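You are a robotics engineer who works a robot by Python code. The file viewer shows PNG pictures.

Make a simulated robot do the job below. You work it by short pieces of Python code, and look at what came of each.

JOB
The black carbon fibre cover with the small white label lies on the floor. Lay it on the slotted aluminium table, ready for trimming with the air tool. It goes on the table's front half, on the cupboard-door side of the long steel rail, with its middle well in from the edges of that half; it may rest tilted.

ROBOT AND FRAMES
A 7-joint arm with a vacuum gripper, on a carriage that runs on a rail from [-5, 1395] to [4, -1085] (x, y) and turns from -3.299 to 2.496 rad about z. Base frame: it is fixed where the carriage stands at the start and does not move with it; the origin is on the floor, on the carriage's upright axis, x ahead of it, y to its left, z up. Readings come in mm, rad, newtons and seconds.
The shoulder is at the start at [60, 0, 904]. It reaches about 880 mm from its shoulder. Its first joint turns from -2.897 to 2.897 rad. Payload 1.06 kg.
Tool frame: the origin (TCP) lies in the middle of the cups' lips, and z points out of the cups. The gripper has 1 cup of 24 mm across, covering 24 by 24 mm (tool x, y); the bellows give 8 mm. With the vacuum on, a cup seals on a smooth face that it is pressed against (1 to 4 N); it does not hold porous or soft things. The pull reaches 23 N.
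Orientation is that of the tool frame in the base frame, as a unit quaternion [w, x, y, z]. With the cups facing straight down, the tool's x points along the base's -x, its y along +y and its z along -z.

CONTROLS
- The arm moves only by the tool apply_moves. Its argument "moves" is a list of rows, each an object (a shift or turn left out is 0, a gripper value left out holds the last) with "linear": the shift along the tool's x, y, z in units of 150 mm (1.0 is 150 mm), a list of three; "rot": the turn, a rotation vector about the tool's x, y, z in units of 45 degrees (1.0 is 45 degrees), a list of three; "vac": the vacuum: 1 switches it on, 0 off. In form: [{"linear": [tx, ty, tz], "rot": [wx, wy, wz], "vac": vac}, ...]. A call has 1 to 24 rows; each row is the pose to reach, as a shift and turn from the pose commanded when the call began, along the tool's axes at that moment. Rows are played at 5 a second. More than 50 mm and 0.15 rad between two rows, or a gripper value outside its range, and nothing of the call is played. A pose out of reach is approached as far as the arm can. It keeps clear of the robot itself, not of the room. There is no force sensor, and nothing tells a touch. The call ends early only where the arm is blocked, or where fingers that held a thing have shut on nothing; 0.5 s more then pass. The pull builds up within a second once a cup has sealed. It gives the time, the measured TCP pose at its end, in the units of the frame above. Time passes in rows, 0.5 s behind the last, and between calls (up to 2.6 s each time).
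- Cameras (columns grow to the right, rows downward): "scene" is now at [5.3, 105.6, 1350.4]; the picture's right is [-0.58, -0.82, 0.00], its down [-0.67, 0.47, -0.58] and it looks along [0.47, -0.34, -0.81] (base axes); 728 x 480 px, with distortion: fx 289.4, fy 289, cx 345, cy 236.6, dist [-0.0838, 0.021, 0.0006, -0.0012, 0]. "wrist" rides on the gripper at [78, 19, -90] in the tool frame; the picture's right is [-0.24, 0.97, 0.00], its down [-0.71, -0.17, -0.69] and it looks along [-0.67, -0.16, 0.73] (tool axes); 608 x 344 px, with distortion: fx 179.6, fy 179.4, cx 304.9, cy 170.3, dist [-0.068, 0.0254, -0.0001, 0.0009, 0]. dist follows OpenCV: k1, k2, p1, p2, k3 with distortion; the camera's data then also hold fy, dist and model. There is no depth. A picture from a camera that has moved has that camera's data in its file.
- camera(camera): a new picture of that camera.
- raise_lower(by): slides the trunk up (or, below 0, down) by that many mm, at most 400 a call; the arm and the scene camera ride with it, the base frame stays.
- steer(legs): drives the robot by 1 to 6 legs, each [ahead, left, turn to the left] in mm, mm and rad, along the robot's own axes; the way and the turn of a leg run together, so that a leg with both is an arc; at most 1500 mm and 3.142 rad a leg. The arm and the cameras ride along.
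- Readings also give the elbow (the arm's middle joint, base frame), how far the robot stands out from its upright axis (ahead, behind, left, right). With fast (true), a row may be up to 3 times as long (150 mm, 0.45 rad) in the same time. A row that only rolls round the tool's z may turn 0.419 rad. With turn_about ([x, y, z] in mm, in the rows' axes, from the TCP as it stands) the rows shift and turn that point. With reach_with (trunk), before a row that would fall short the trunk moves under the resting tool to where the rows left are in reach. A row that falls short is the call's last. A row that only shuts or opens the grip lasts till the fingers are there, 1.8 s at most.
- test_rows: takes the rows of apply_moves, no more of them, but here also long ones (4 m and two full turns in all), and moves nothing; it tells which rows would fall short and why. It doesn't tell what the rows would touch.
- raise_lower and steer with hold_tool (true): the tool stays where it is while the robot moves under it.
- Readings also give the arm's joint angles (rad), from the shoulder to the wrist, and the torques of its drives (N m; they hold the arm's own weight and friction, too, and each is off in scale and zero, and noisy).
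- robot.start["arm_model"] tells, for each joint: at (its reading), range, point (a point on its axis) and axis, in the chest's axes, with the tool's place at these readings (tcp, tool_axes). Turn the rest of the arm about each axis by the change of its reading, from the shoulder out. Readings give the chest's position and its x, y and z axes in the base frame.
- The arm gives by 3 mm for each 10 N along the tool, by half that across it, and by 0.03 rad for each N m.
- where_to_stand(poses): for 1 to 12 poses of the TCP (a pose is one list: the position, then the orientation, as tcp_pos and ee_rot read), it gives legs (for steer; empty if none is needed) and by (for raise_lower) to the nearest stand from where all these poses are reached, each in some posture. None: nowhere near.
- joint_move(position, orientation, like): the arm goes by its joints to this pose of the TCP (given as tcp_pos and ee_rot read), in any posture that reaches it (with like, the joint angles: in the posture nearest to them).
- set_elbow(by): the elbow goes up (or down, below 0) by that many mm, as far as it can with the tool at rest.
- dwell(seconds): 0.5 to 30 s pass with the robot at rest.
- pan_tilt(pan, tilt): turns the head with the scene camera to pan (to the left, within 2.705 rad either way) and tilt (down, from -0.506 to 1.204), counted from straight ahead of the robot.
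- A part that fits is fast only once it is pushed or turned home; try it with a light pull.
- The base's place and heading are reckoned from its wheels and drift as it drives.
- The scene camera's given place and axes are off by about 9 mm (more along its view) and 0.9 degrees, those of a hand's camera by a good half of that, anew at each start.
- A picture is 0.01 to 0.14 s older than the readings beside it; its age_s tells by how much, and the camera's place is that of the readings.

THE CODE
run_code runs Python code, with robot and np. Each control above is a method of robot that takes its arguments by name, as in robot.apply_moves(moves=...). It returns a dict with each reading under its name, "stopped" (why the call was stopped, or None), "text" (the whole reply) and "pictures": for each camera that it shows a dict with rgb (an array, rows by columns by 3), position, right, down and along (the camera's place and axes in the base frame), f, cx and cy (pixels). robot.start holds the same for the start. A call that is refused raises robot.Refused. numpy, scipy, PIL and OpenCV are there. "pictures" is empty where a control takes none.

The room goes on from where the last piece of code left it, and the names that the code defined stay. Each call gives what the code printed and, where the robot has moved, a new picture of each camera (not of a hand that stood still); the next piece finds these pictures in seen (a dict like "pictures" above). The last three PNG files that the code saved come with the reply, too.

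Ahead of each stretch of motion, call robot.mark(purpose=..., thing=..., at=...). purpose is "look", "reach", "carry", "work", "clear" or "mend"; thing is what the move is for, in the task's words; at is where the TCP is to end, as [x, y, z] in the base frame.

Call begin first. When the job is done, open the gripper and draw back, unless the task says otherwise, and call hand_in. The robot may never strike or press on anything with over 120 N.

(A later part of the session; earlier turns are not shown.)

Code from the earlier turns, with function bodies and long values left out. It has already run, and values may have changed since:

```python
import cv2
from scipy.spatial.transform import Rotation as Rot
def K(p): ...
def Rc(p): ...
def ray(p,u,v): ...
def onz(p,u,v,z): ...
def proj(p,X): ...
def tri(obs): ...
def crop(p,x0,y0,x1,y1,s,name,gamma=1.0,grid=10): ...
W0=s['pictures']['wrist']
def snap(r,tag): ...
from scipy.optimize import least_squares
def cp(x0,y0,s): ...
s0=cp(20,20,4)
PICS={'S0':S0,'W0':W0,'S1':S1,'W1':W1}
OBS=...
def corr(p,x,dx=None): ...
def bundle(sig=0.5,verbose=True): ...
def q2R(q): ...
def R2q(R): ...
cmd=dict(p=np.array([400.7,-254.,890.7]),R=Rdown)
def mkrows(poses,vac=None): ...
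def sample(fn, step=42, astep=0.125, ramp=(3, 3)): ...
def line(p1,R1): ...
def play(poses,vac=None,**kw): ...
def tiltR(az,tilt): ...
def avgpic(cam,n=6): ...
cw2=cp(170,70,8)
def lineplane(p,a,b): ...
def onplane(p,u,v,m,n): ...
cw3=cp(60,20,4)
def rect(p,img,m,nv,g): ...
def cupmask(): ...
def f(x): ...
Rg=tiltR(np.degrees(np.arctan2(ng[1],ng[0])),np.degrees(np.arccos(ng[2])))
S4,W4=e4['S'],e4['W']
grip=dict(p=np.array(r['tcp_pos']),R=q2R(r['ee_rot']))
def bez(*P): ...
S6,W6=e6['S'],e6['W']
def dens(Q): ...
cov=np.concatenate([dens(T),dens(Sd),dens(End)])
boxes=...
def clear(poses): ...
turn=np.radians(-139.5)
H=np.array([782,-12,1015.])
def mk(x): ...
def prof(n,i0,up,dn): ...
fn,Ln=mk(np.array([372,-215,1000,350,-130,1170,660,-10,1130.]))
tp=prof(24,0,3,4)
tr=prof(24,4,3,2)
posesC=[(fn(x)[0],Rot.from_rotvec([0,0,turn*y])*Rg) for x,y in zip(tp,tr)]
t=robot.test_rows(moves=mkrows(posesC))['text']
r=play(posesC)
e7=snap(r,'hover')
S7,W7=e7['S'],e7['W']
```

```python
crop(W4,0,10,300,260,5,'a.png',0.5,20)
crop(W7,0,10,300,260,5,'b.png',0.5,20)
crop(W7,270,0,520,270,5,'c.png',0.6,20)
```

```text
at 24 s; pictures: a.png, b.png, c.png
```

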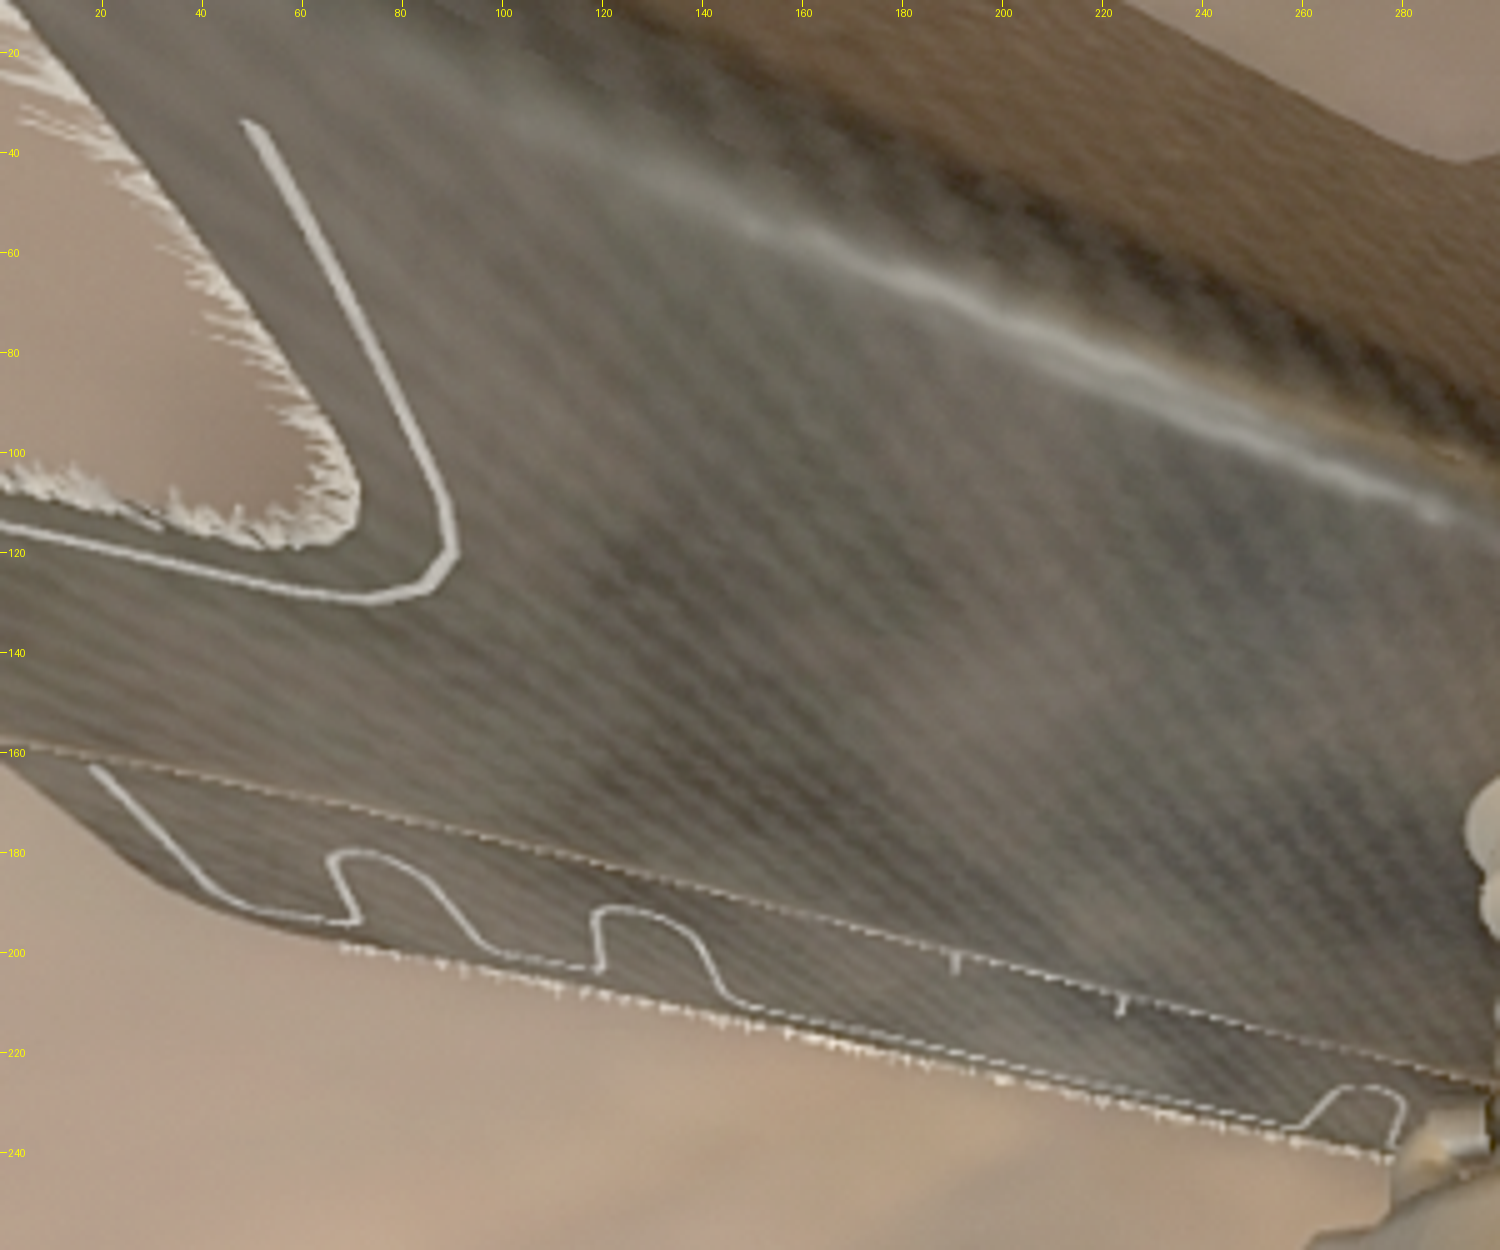

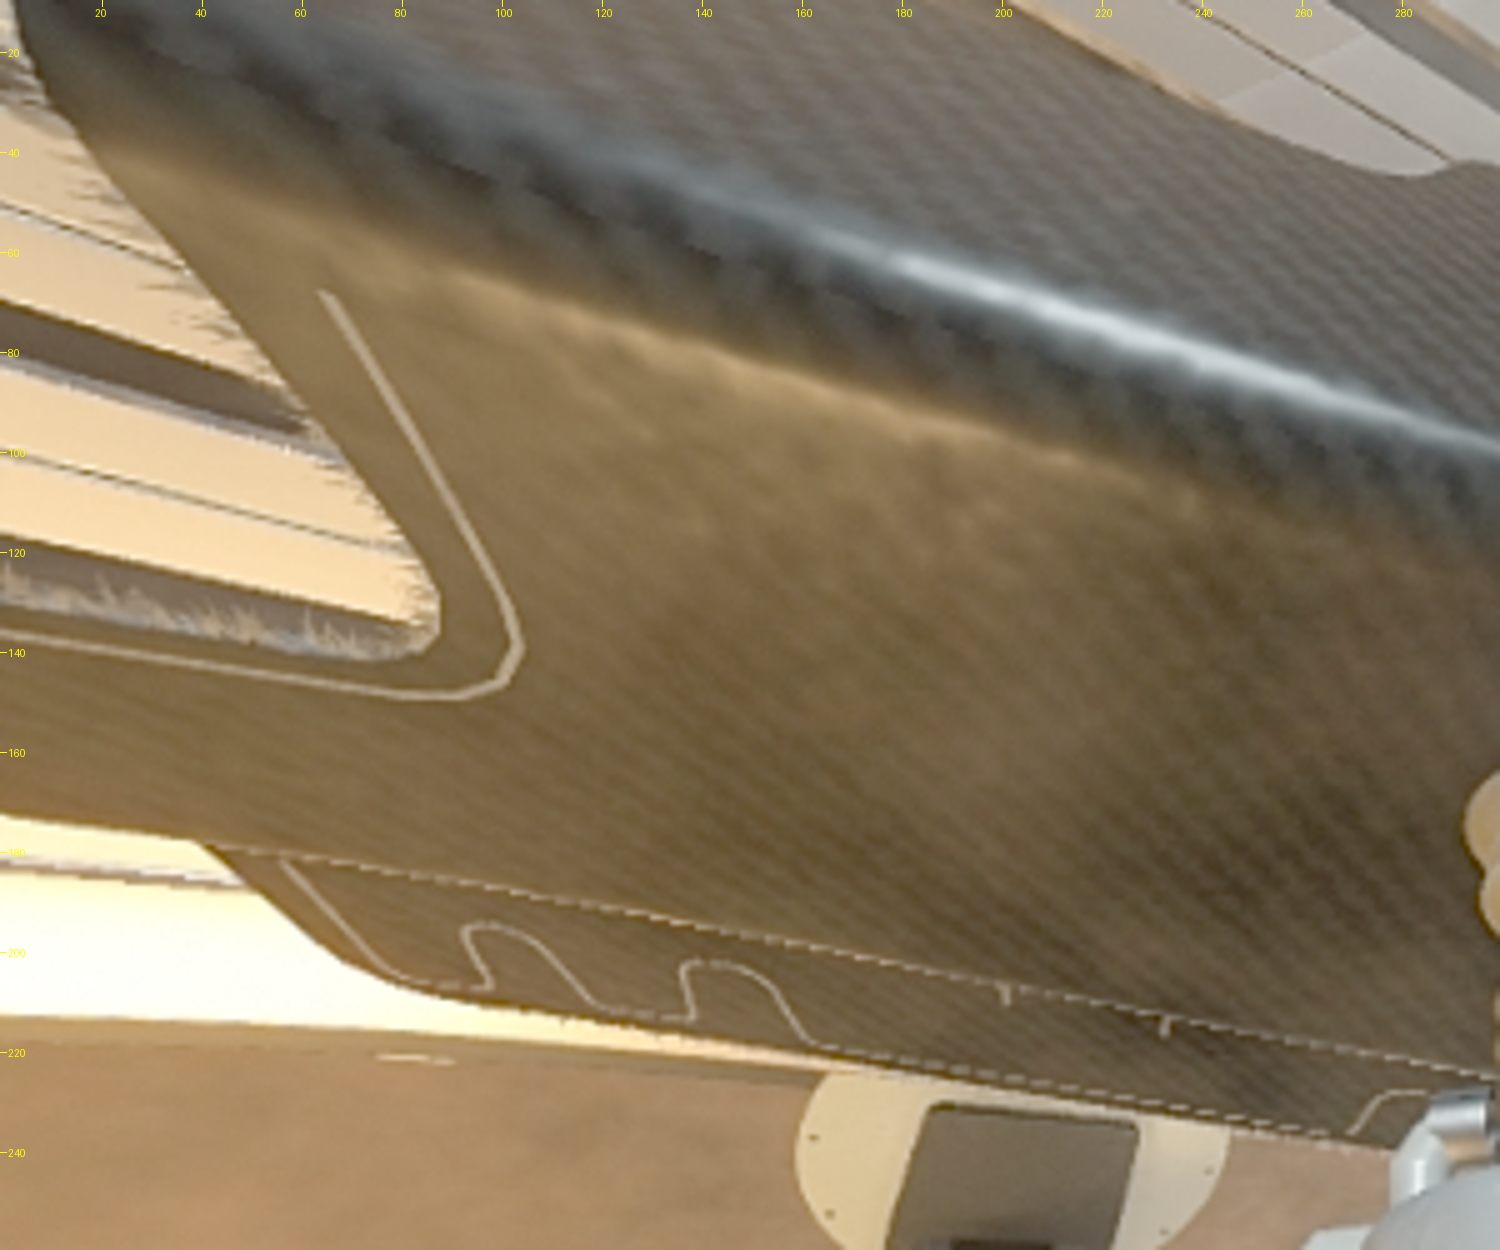

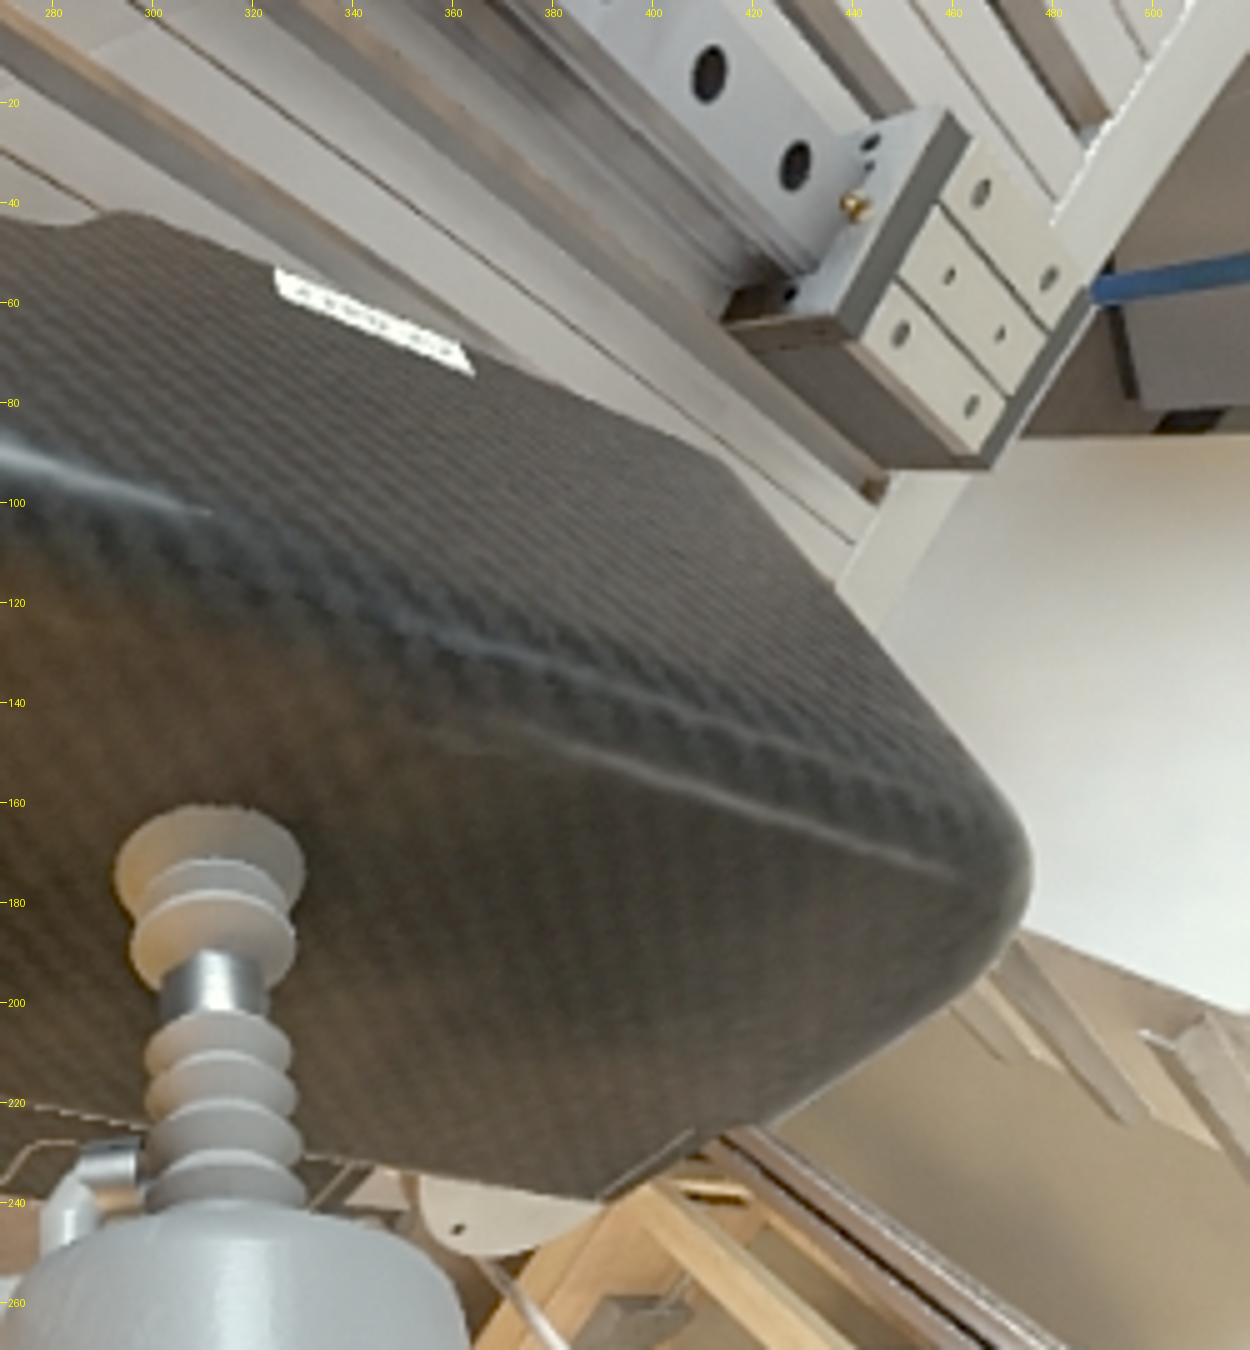

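```python
crop(W4,270,0,520,270,5,'a.png',0.5,20)
crop(S6,200,70,360,180,9,'b.png',0.8,10)
crop(W0,320,190,440,245,12,'c.png',1.3,10)
```

```text
at 24 s; pictures: a.png, b.png, c.png
```

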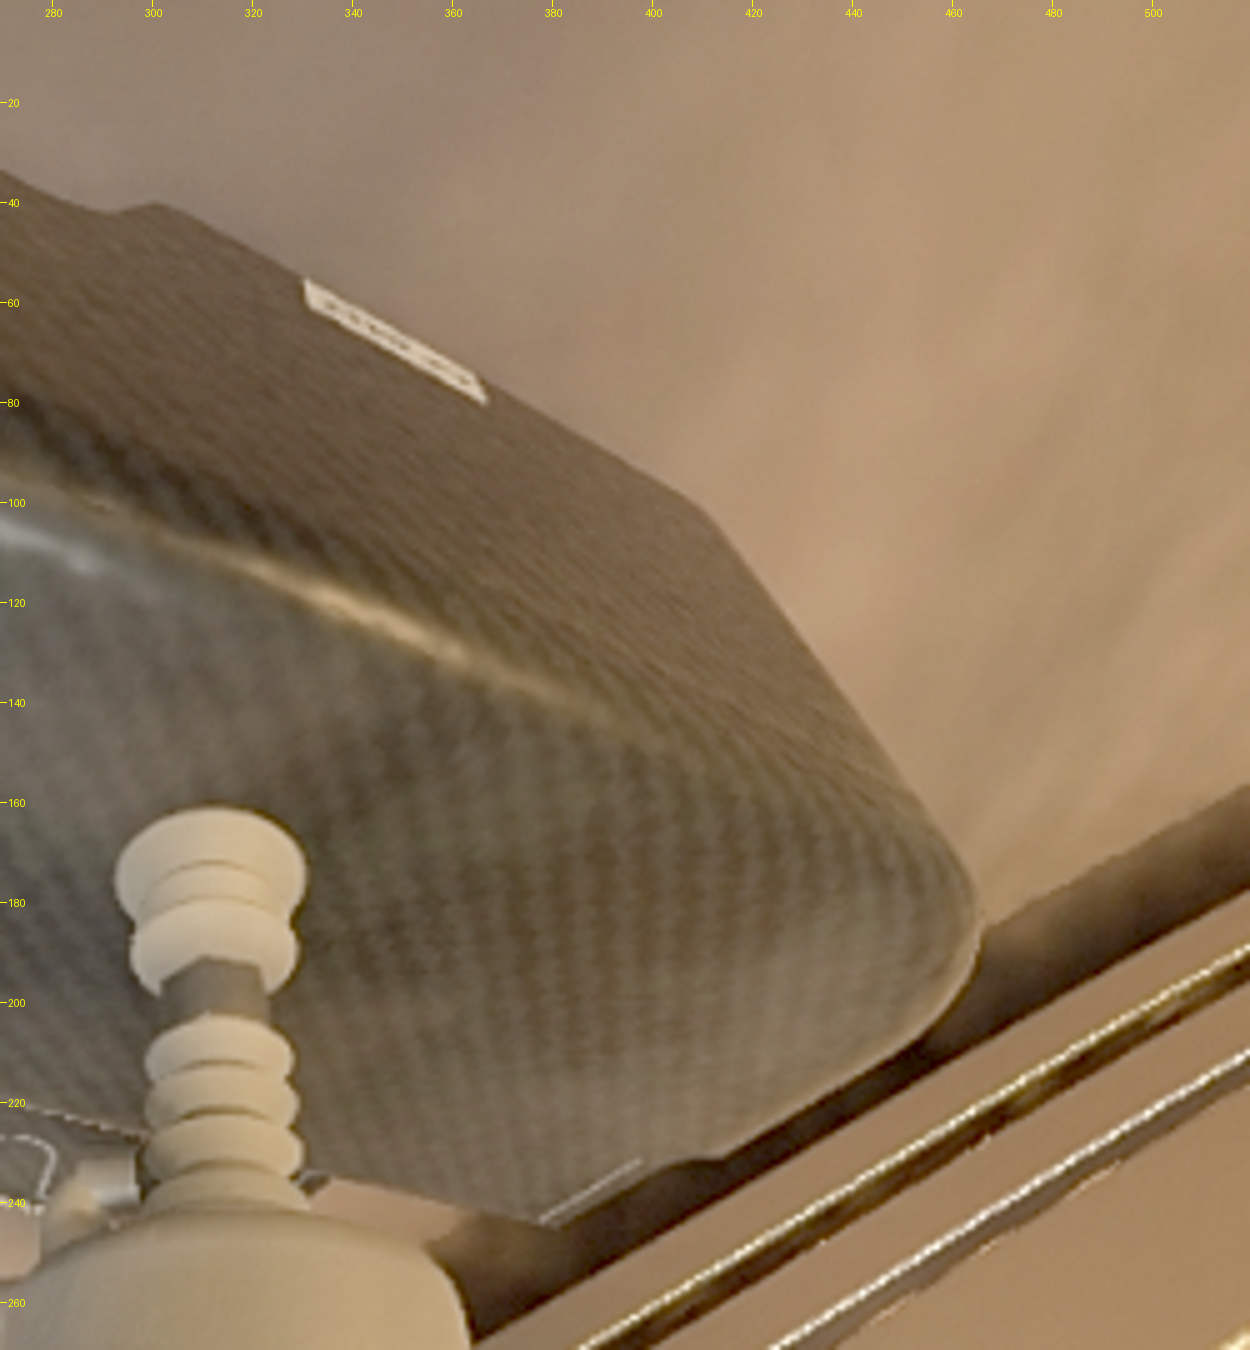

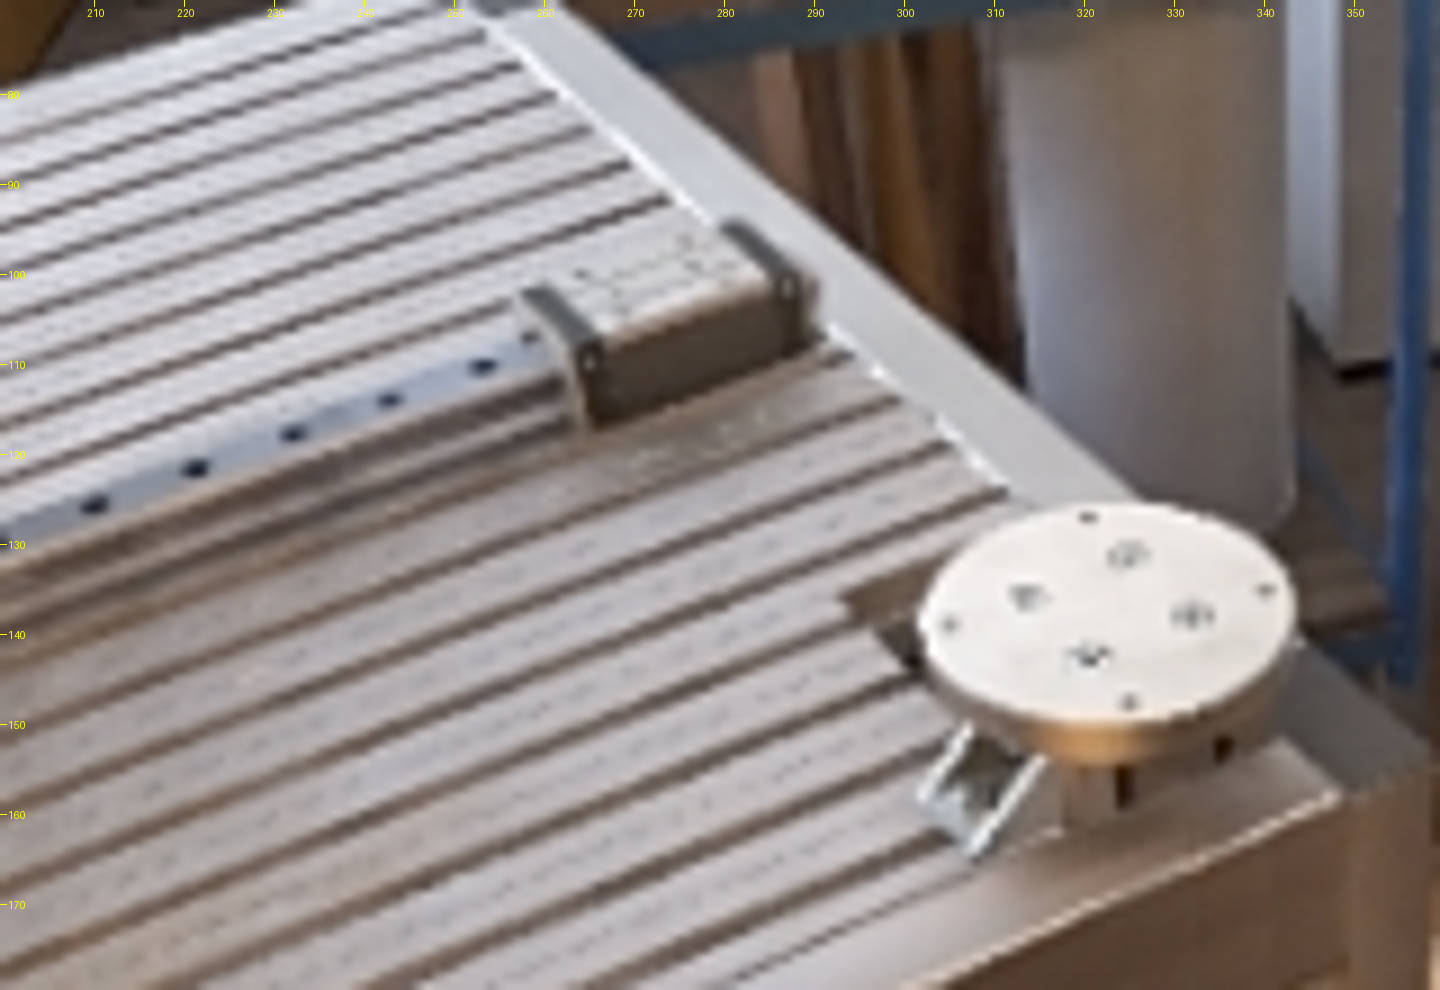

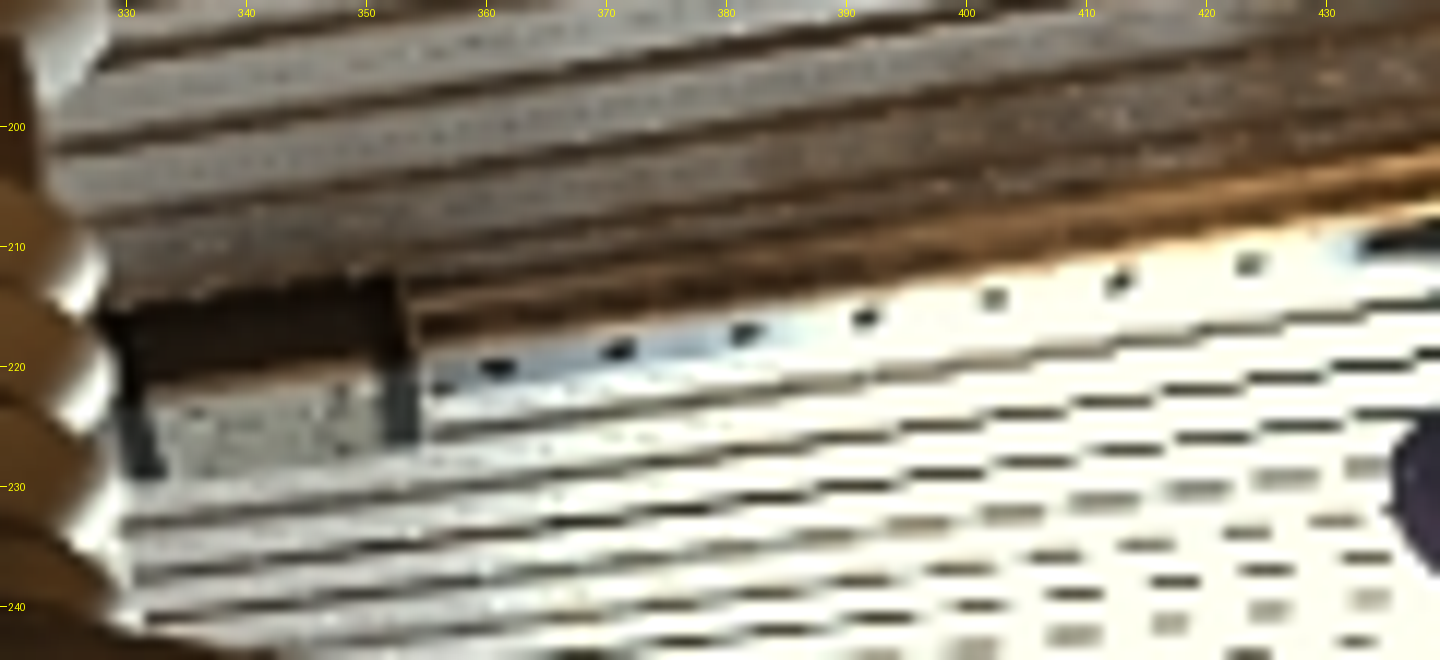

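```python
wl=cp(0,10,5);wr=cp(270,0,5);s6=cp(200,70,9);w0c=cp(320,190,12)
PICS['W4']=W4;PICS['W7']=W7;PICS['S6']=S6
M47={'cl1':(wl(247,122),wl(324,291)),'cl2':(wl(430,588),wl(503,684)),'cl3':(wl(95,767),wl(284,863)),
'cu1':(wl(365,851),wl(492,925)),'cu2':(wl(637,909),wl(717,963)),
'cB':(wr(556,1227),wr(607,1203)),'cC':(wr(722,1158),wr(760,1126)),'label':(wr(394,340),wr(372,319)),'cF':(wr(160,203),wr(125,211)),
'cv1':(wl(358,922),wl(492,988)),'cv2':(wl(601,970),wl(693,1019)),'cv3':(wl(1300,1128),wl(1352,1134)),'cw':(wr(640,1161),wr(694,1130))}
OBS['cv1']={'W3':cw3(261,543),'W2':cw2(171,742)};OBS['cv2']={'W3':cw3(394,580),'W2':cw2(283,789)};OBS['cv3']={'W3':cw3(831,709),'W2':cw2(731,960)};OBS['cw']={'W3':cw3(1289,679)}
for k,(u4,u7) in M47.items(): OBS[k]['W4']=u4
OBS['r1'].update(W7=wr(795,165),S6=s6(483,366),W0=w0c(498,367))
OBS['r2']={'W7':wr(709,73),'S6':s6(389,400),'W0':w0c(619,350),'S0':s0(861,268)}
OBS['r4'].update(S6=s6(196,468))
OBS['h1'].update(W7=wr(458,1229),S6=s6(1129,702));OBS['h2'].update(S6=s6(950,625))
OBS['slotend']={'W7':wr(880,506),'S6':s6(850,359)}
C,P,xb=bundle()
R7=q2R(e7['r']['ee_rot']);p7=np.array(e7['r']['tcp_pos'])
XT=grip['R'].inv().apply(np.array([P[k] for k in M47])-grip['p']);U=np.array([v[1] for v in M47.values()])
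so=least_squares(lambda x:(proj(C['W7'],p7+R7.apply(Rot.from_rotvec(x[3:]).apply(XT)+x[:3]))-U).ravel(),np.zeros(6),x_scale='jac')
print(so.x[:3],np.degrees(so.x[3:]),so.fun.round(1));xs=so.x
print('world rot',np.degrees(R7.apply(xs[3:])))
```

```text
scene [-7.131 -0.243  6.119  0.005 -0.009 -0.007] wrist [-3.773 -5.002  2.169  0.005  0.006 -0.002] sd [1.104 0.872 2.012 0.001 0.003 0.003]
farleft [1415.2  449.9  862.4] sd [9.8 5.1 4. ] {'S0': 0.0, 'W0': 0.1}
blk_rear [634.9 274.5 902.4] sd [2.6 2.  2.3] {'S0': 0.3, 'W0': 0.4}
blk_bot [599.9 274.7 868. ] sd [2.5 2.  2.3] {'S0': 0.3, 'W0': 0.3}
prof_r [ 603.5 -310.5  859. ] sd [2.3 1.5 2.3] {'S0': 0.5, 'W0': 0.2, 'S1': 0.2}
tip [889.8 220.5 896.6] sd [4.2 2.4 2.9] {'S0': 0.4, 'W0': 0.6}
h1 [ 634.4 -245.3  906.9] sd [1.2 1.1 1.9] {'S0': 0.1, 'W0': 0.1, 'W7': 0.3, 'S6': 0.3}
h2 [ 705.9 -218.6  907.5] sd [3.6 1.6 3.2] {'S0': 0.1, 'W0': 0.0, 'S6': 0.1}
h3 [ 701.6 -246.   909.5] sd [4.  1.7 3.5] {'S0': 0.0, 'W0': 0.0}
hose [ 617.  -365.2  504.4] sd [3.  2.1 4. ] {'S0': 0.5, 'W0': 0.6, 'S1': 0.9, 'W1': 0.7}
knob [ 555.5 -247.2  686.6] sd [2.1 1.1 2.7] {'S0': 0.6, 'W0': 0.4, 'S1': 0.2, 'W1': 0.3}
door_br [ 604.3 -210.8  145.5] sd [3.1 1.8 6.1] {'S0': 0.4, 'W0': 0.6, 'S1': 0.2, 'W1': 0.5}
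door_bl [606.1 358.  150.2] sd [2.9 2.5 4.7] {'S0': 0.7, 'W0': 0.3, 'S1': 0.4, 'W1': 0.1}
door_tl [606.1 351.4 727.9] sd [2.7 1.9 2.3] {'S0': 0.8, 'W0': 0.1, 'S1': 0.4}
slot [600.8  66.2 757.2] sd [1.9 1.2 2. ] {'S0': 0.3, 'W0': 0.8, 'S1': 0.2, 'W1': 0.2}
hinge [2139.   428.1  776.9] sd [25.7  8.3  7.5] {'S0': 0.1, 'W0': 0.2}
r1 [ 988.2 -164.   889.5] sd [2.4 2.  2.4] {'S0': 0.3, 'W0': 0.2, 'W7': 0.1, 'S6': 0.1}
r4 [985.5 -44.3 891. ] sd [5.5 1.9 3.4] {'S0': 0.0, 'W0': 0.2, 'S6': 0.2}
r7 [986.1  75.4 890.8] sd [5.5 2.3 3.4] {'S0': 0.0, 'W0': 0.1}
pl1 [ 534.  -772.3   13.3] sd [3.  4.  4.5] {'W0': 0.3, 'W1': 0.2, 'W2': 0.2, 'S2': 0.5}
pl2 [ 533.7 -635.2    9.8] sd [2.9 3.9 5.2] {'W0': 0.5, 'W1': 0.1, 'W2': 0.2}
pl3 [ 672.6 -635.3   10.2] sd [3.7 3.7 5. ] {'W0': 0.2, 'W1': 0.6, 'W2': 0.2}
st1 [  519.8 -1174.2    -0. ] sd [4. 4. 1.] {'W0': 0.1, 'W1': 0.1, 'S2': 0.0}
st2 [  571.4 -1195.2     0. ] sd [4.1 4.1 1. ] {'W0': 0.2, 'W1': 0.0, 'S2': 0.2}
st3 [1177.4 -960.5    0. ] sd [5.3 4.9 1. ] {'W0': 0.2, 'W1': 0.2}
tab [  139.5 -1230.1    16.1] sd [3.9 7.2 6.6] {'W0': 0.1, 'W1': 0.1, 'S0': 0.5, 'S1': 0.1, 'S2': 0.3}
benchleg [  213.5 -1516.6    -3.5] sd [ 4.8 10.3  8. ] {'W0': 0.2, 'W1': 0.5, 'S0': 0.8, 'S1': 0.2, 'S2': 0.1}
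cA [ 532.3 -243.3   51.2] sd [2.4 1.3 5.2] {'S0': 0.2, 'W0': 0.3, 'S1': 0.2, 'W1': 0.3, 'W2': 0.5}
cB [ 524.3 -183.6   86.2] sd [1.7 1.1 2.2] {'S0': 0.3, 'W0': 0.7, 'S1': 0.3, 'W1': 0.2, 'W3': 0.4, 'W4': 0.3}
cC [ 508.9 -152.4   98.7] sd [1.5 1.2 2.1] {'S0': 0.6, 'W0': 0.4, 'S1': 0.0, 'W1': 0.5, 'W2': 0.6, 'W3': 1.0, 'W4': 0.7}
cR [ 443.8 -132.7  114.8] sd [2.  1.6 5.3] {'S0': 0.4, 'W0': 0.3, 'S1': 0.2, 'W1': 0.3}
label [ 354.1 -154.6   21.6] sd [1.3 1.5 2.6] {'W0': 0.1, 'S1': 0.1, 'W1': 0.2, 'W2': 0.2, 'W3': 0.4, 'W4': 0.4}
st4 [  528.1 -1049.3     0. ] sd [3.6 3.6 1. ] {'S2': 0.2, 'W0': 0.0, 'W1': 0.2}
st5 [  601.5 -1046.8     0. ] sd [3.7 3.7 1. ] {'S2': 0.3, 'W0': 0.3, 'W1': 0.1}
cD [ 300.8 -392.6   47.2] sd [1.7 3.1 8.3] {'W0': 0.2, 'W1': 0.2, 'W2': 0.2}
cE [ 330.  -415.3   32.4] sd [1.5 2.3 3.9] {'W1': 0.5, 'W2': 0.3, 'W3': 0.2}
cF [ 320.8 -188.9    6.6] sd [1.3 1.7 4. ] {'W0': 0.2, 'W1': 0.3, 'W2': 0.4, 'W3': 0.4, 'W4': 0.1}
cG [ 329.9 -346.3   51.1] sd [ 1.6  3.2 12.4] {'W0': 0.6, 'W1': 0.1, 'W2': 0.3}
ct1 [ 416.4 -335.9   30.4] sd [ 4.1  4.  15.1] {'W2': 0.4, 'W3': 0.2}
ct2 [ 432.4 -312.2   43.8] sd [ 3.6  2.  10. ] {'W2': 0.1, 'W3': 0.1}
cu1 [ 367.  -405.1   16. ] sd [1.5 2.  3.2] {'W2': 0.2, 'W3': 0.2, 'W4': 0.1}
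cu2 [ 388.9 -379.    21.3] sd [1.5 1.9 3.4] {'W2': 0.1, 'W3': 0.8, 'W4': 0.5}
cu3 [ 470.2 -279.6   49.4] sd [3.1 1.1 5.9] {'W2': 0.0, 'W3': 0.0}
cl1 [ 307.6 -314.6   80.2] sd [1.4 1.3 2.6] {'W2': 0.2, 'W3': 0.2, 'W4': 0.1}
cl2 [ 337.5 -341.    62.8] sd [1.3 1.5 2.8] {'W2': 0.3, 'W3': 0.2, 'W4': 0.0}
cl3 [ 346.4 -413.8   19.2] sd [1.5 2.  3. ] {'W2': 0.5, 'W3': 0.4, 'W4': 0.1}
cv1 [ 378.5 -420.8    8.5] sd [1.5 2.1 3.3] {'W3': 0.4, 'W2': 0.3, 'W4': 0.3}
cv2 [ 399.6 -396.4   13.5] sd [1.6 2.  3.4] {'W3': 0.4, 'W2': 0.2, 'W4': 0.2}
cv3 [ 484.  -298.2   35.1] sd [2.1 1.1 3.2] {'W3': 0.0, 'W2': 0.0, 'W4': 0.0}
cw [ 501.  -170.    96.2] sd [2.9 1.9 2.8] {'W3': 0.4, 'W4': 0.3}
r2 [ 988.2 -124.   889.4] sd [2.5 1.9 2.5] {'W7': 0.0, 'S6': 0.1, 'W0': 0.1, 'S0': 0.2}
slotend [ 951.1 -305.7  862.2] sd [2.3 3.2 2.9] {'W7': 0.1, 'S6': 0.3}
[-1.167  0.723  1.796] [ 0.03   0.442 -5.628] [ 0.   1.   0.5 -0.1 -0.3 -0.1 -0.7 -0.6 -0.3 -0.8 -0.   0.2  2.7 -1.
  0.1  0.4 -0.3 -0.1 -0.2 -0.2  0.2  0.  -0.6 -0.1 -1.2  0.2]
world rot [-2.054  0.561  5.228]
at 24 s; pictures: none, as the robot has not moved
```

```python
for u in [wl(150,345),wl(150,400),wl(200,570),wl(200,630),wr(500,200),wr(500,150),wr(150,170),wr(150,115),wl(200,1017)]: print(onz(C['W7'],*u,862))
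slip=Rot.from_rotvec(xs[3:])
Rf=Rot.from_rotvec([0,0,turn])*grip['R']*slip.inv()
print(np.degrees((cmd['R'].inv()*Rf).as_rotvec()))
low=np.array([onz(C['W2'],*cw2(*u),0) for u in [(125,750),(905,278),(300,76)]]);print(low)
Fp=np.array([782,-12,953.]);Rz=Rot.from_rotvec([0,0,turn])
print(Fp+Rz.apply(low-grip['p']))
X=Fp+Rz.apply(cov-grip['p']);print(X.min(0),X.max(0),(X.min(0)+X.max(0))/2)
```

```text
[751.56  206.268 862.   ]
[741.646 206.855 862.   ]
[711.032 203.304 862.   ]
[698.392 203.614 862.   ]
[949.277 -98.072 862.   ]
[959.1   -91.713 862.   ]
[906.111  -4.74  862.   ]
[916.448  -0.289 862.   ]
[604.16  204.068 862.   ]
[ 0.162 -0.582  5.505]
[[ 377.348 -435.899    0.   ]
 [ 320.47  -187.099    0.   ]
 [ 229.654 -321.423    0.   ]]
[[672.908 156.923 862.6  ]
 [877.741   4.673 862.6  ]
 [859.561 165.794 862.6  ]]
[ 679.516 -157.919  862.866] [878.023 173.22  995.658] [778.769   7.65  929.262]
at 24 s; pictures: none, as the robot has not moved
```

```python
turn2=turn+np.radians(4);Rz=Rot.from_rotvec([0,0,turn2])
Rf=Rz*grip['R']*slip.inv();Fp=np.array([794,-4,955.5])
print(Fp+Rz.apply(low-grip['p']))
fn=line(Fp,Rf);p0=cmd['p'].copy()
poses=[]
for u,w in zip((.15,.42,.68,.85,.94,.98,1),(.25,.65,.92,1,1,1,1)):
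    p,R=fn(w);p[2]=p0[2]+(Fp[2]-p0[2])*u;poses.append((p,R))
t=robot.test_rows(moves=mkrows(poses))['text'];print(t);assert 'every row' in t
robot.mark(purpose='carry',thing='black carbon fibre cover',at=[794,-4,955])
r=play(poses)
e8=snap(r,'down');S8,W8=e8['S'],e8['W']
crop(W8,0,10,300,260,5,'a.png',0.5,20)
crop(W8,270,0,520,270,5,'b.png',0.6,20)
crop(S8,110,90,310,240,7,'c.png',0.7,20)
```

```text
[[673.391 156.901 865.1  ]
 [888.345  19.311 865.1  ]
 [858.97  178.771 865.1  ]]
every row is in reach
t: 25.5
tcp_pos: [792.6, -4.2, 953.2]
ee_rot: [0.137, 0.918, 0.326, 0.178]
joint angles: [-0.084, 1.016, -0.141, 0.707, -0.038, 0.995, 2.512]
joint torques: [2.45, -7.75, -2.02, 1.13, -0.01, -0.5, -0.12]
elbow: [360.1, 21.4, 1143.2]
joints allow a turn about the tool's z of: [0.524, -5.76]
trunk travel left (down, up): [-411.0, 179.0]
robot x, y, heading: [-1.1, -2.7, -0.006]
stands out: [839.0, 223.0, 1605.0, 1296.0]
chest position: [-0.2, -1.0, 1002.3]
chest axes: [[1.0, 0.0, -0.0001], [0.0, 1.0, 0.0], [0.0001, 0.0, 1.0]]
head pan, tilt: [-0.616, 0.953]
stopped None err [-1.4 -0.2 -2.3] [-0.007 -0.     0.002]
at 26 s; pictures: scene, wrist, a.png, b.png, c.png
```

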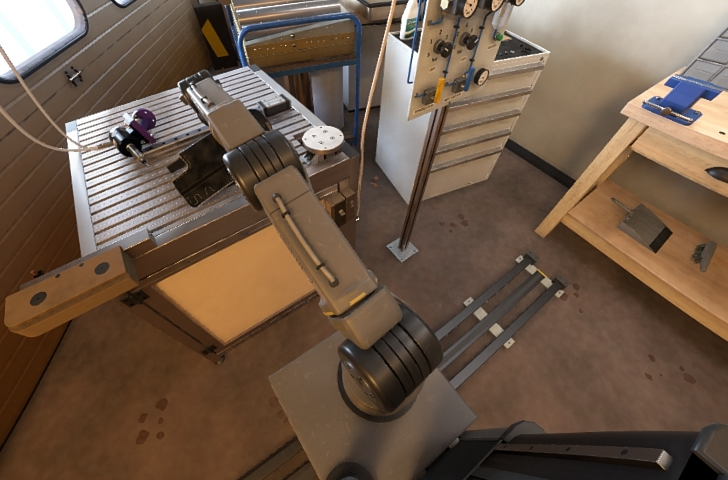

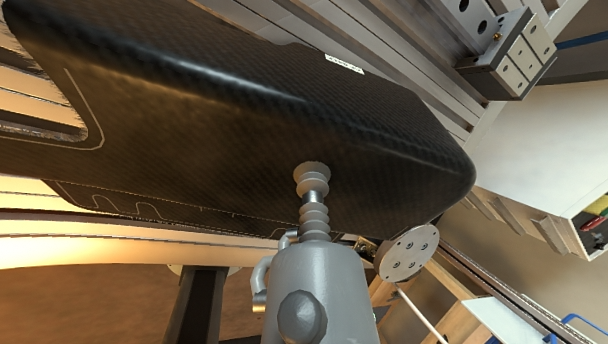

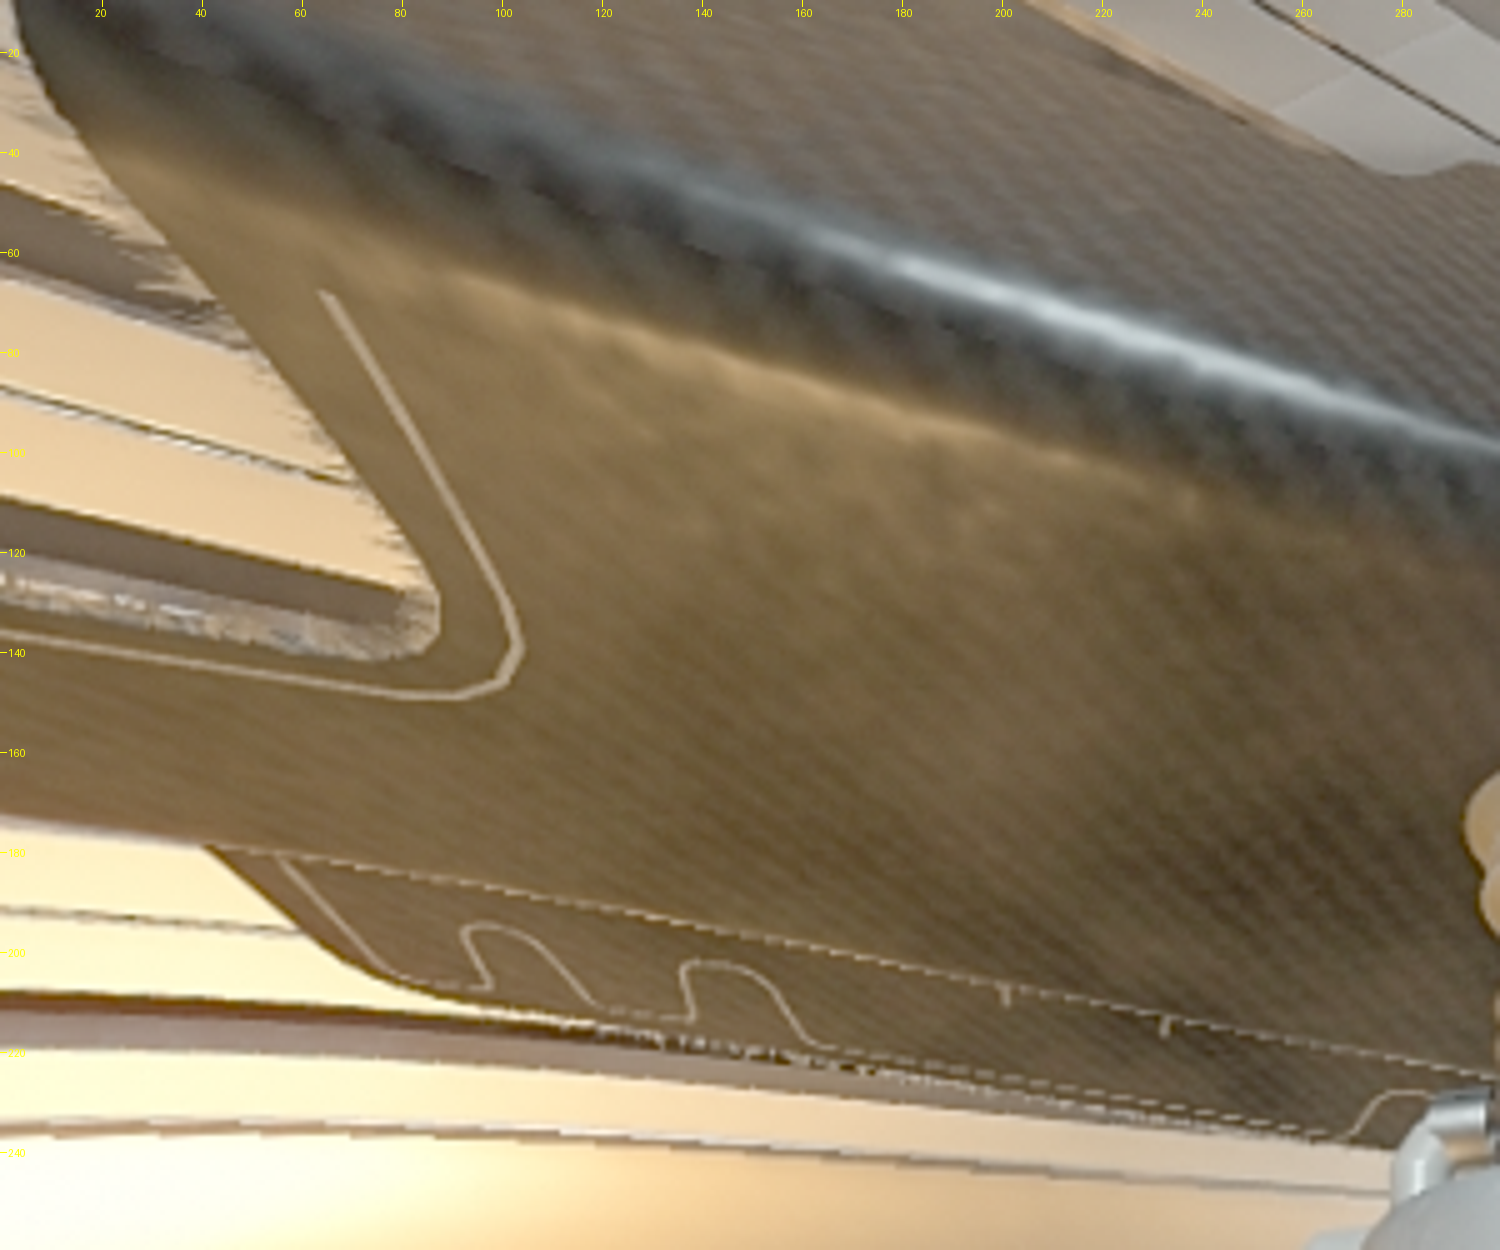

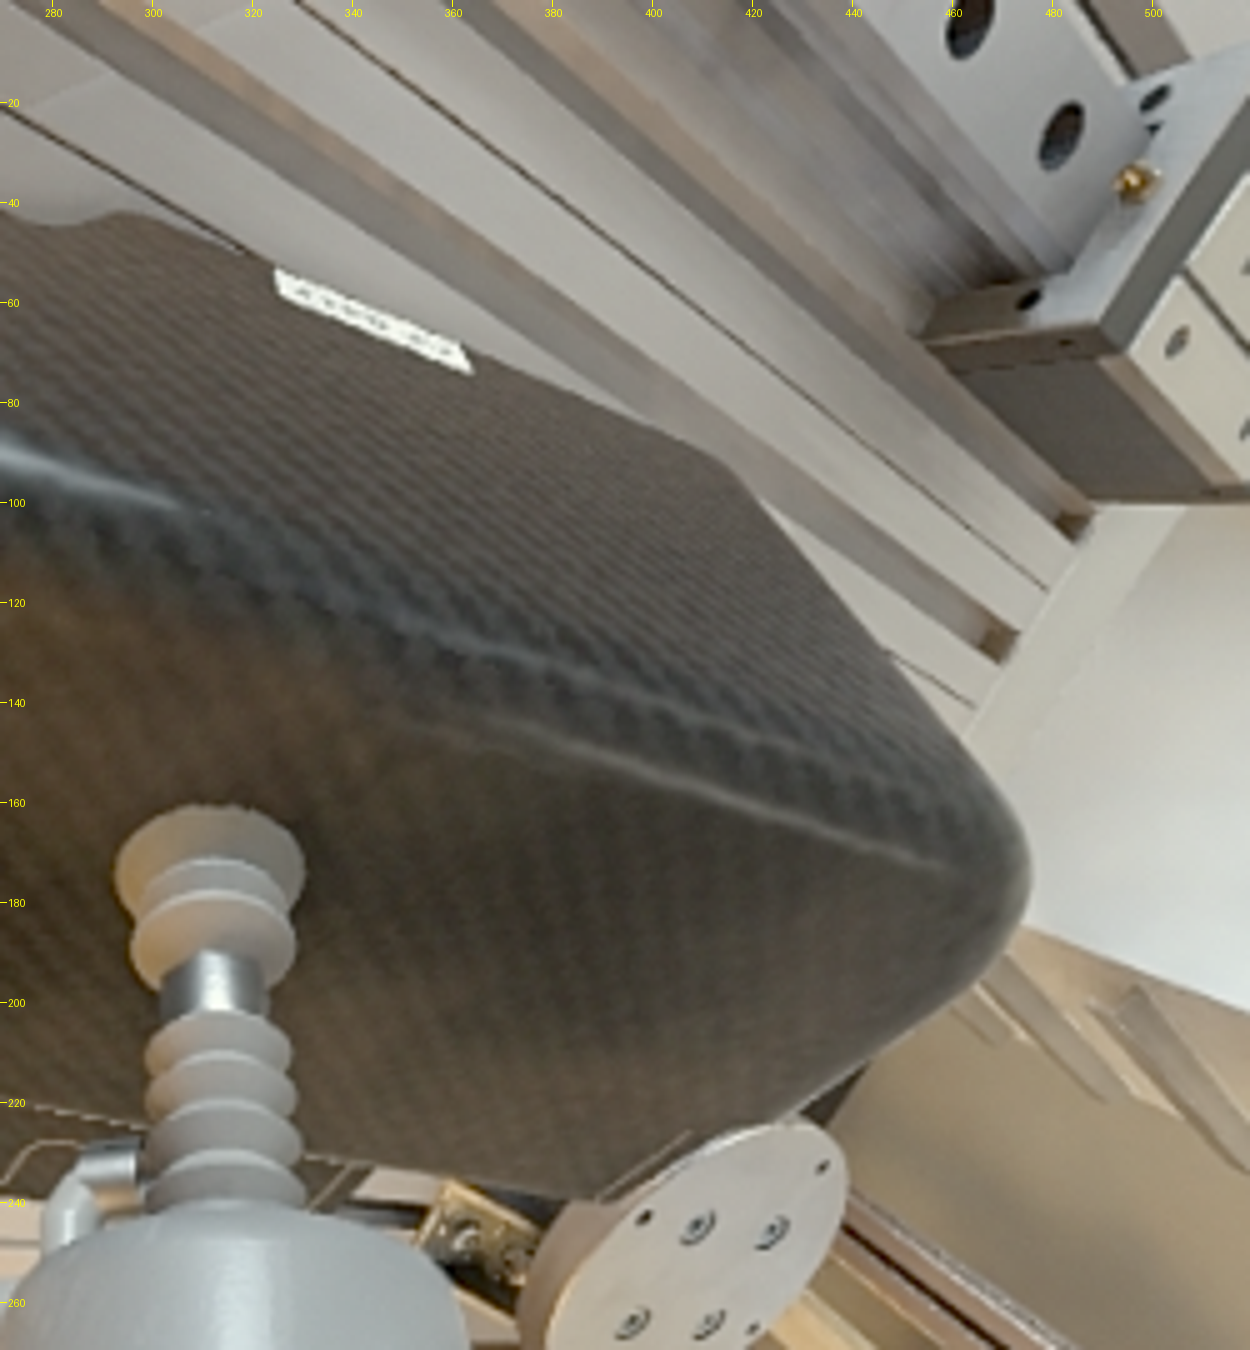

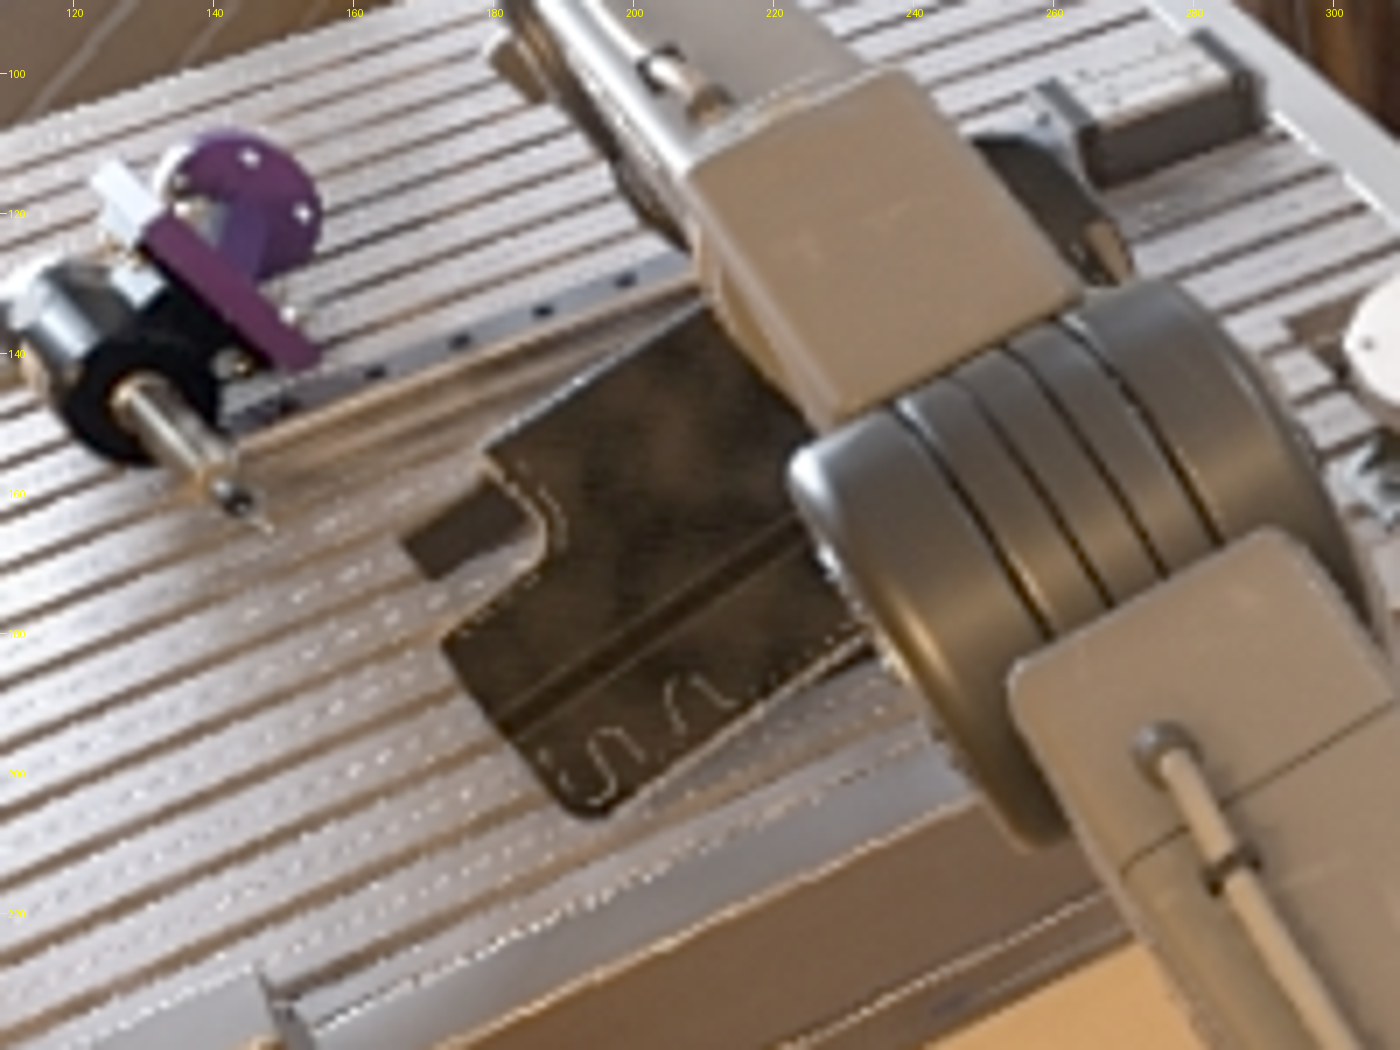

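```python
PICS['W8']=W8
OBS['r1']['W8']=wr(1061,135);OBS['slotend']['W8']=wr(1080,547);OBS['h1']['W8']=wr(644,1217) if False else OBS['h1'].get('W8',None)
del OBS['h1']['W8']
Wt=corr(W8,xb[6:12]);print(proj(Wt,[P['h1'],P['h2'],P['h3']]),wr(644,1217),wr(697,1227))
OBS['h2']['W8']=wr(644,1217)
OBS['slotend2']={'W8':wr(1003,667),'S6':s6(899,403)}
OBS['seam']={'W8':wr(1049,592),'W7':wr(856,543)}
C,P,xb=bundle(verbose=('slot','seam','r','h','prof','farleft'))
# shift of the cover in the wrist picture between hover and now
g7=cv2.cvtColor(W7['rgb'],cv2.COLOR_RGB2GRAY);g8=cv2.cvtColor(W8['rgb'],cv2.COLOR_RGB2GRAY)
for k in ('cl1','cl2','cu1','cu2','label'):
    u,v=np.round(M47[k][1]).astype(int);A=g7[v-7:v+8,u-7:u+8].astype(np.float32);Bq=g8[v-7:v+8,u-7:u+8].astype(np.float32)
    print(k,cv2.findTransformECC(A,Bq,np.eye(2,3,dtype=np.float32),cv2.MOTION_TRANSLATION,(3,100,1e-6),None,1)[1][:,2])
```

```text
[[386.454 276.559]
 [397.994 243.686]
 [408.511 247.627]] (398.3, 242.9) (408.9, 244.9)
scene [-7.192 -0.301  6.235  0.005 -0.009 -0.007] wrist [-3.795 -4.913  2.339  0.005  0.006 -0.002] sd [1.089 0.858 1.965 0.001 0.002 0.003]
farleft [1415.3  449.8  862.5] sd [9.7 5.  4. ] {'S0': 0.1, 'W0': 0.1}
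prof_r [ 603.7 -310.5  858.9] sd [2.3 1.5 2.3] {'S0': 0.5, 'W0': 0.2, 'S1': 0.2}
h1 [ 634.2 -245.2  907.1] sd [1.2 1.1 1.9] {'S0': 0.1, 'W0': 0.2, 'W7': 0.3, 'S6': 0.3}
h2 [ 707.1 -218.9  906.7] sd [1.1 1.1 1.8] {'S0': 0.1, 'W0': 0.1, 'S6': 0.2, 'W8': 0.0}
h3 [ 701.7 -246.1  909.4] sd [3.9 1.7 3.5] {'S0': 0.0, 'W0': 0.0}
hose [ 617.2 -365.2  504.3] sd [3.  2.1 4. ] {'S0': 0.5, 'W0': 0.6, 'S1': 0.9, 'W1': 0.7}
slot [600.9  66.2 757.1] sd [1.8 1.2 2. ] {'S0': 0.3, 'W0': 0.8, 'S1': 0.2, 'W1': 0.2}
hinge [2138.7  428.   777.1] sd [25.7  8.2  7.5] {'S0': 0.1, 'W0': 0.2}
r1 [ 987.6 -163.9  890. ] sd [2.1 1.9 2.1] {'S0': 0.3, 'W0': 0.1, 'W7': 0.2, 'S6': 0.1, 'W8': 0.1}
r4 [985.6 -44.3 891.1] sd [5.4 1.8 3.4] {'S0': 0.0, 'W0': 0.2, 'S6': 0.2}
r7 [986.2  75.4 890.8] sd [5.4 2.2 3.3] {'S0': 0.0, 'W0': 0.1}
r2 [ 987.5 -123.9  889.8] sd [2.4 1.8 2.4] {'W7': 0.0, 'S6': 0.1, 'W0': 0.1, 'S0': 0.1}
slotend [ 950.2 -305.3  862.4] sd [1.8 3.1 2.5] {'W7': 0.3, 'S6': 0.3, 'W8': 0.2}
slotend2 [ 908.2 -304.9  862.2] sd [1.6 2.9 2.4] {'W8': 0.0, 'S6': 0.1}
seam [ 935.5 -306.6  860.9] sd [3.2 9.  5.8] {'W8': 0.2, 'W7': 0.3}
cl1 [ 0.025 -0.024]
cl2 [ 0.027 -0.027]
cu1 [-0.167  0.049]
cu2 [-0.037  0.037]
label [-0.281 -0.121]
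at 26 s; pictures: none, as the robot has not moved
```

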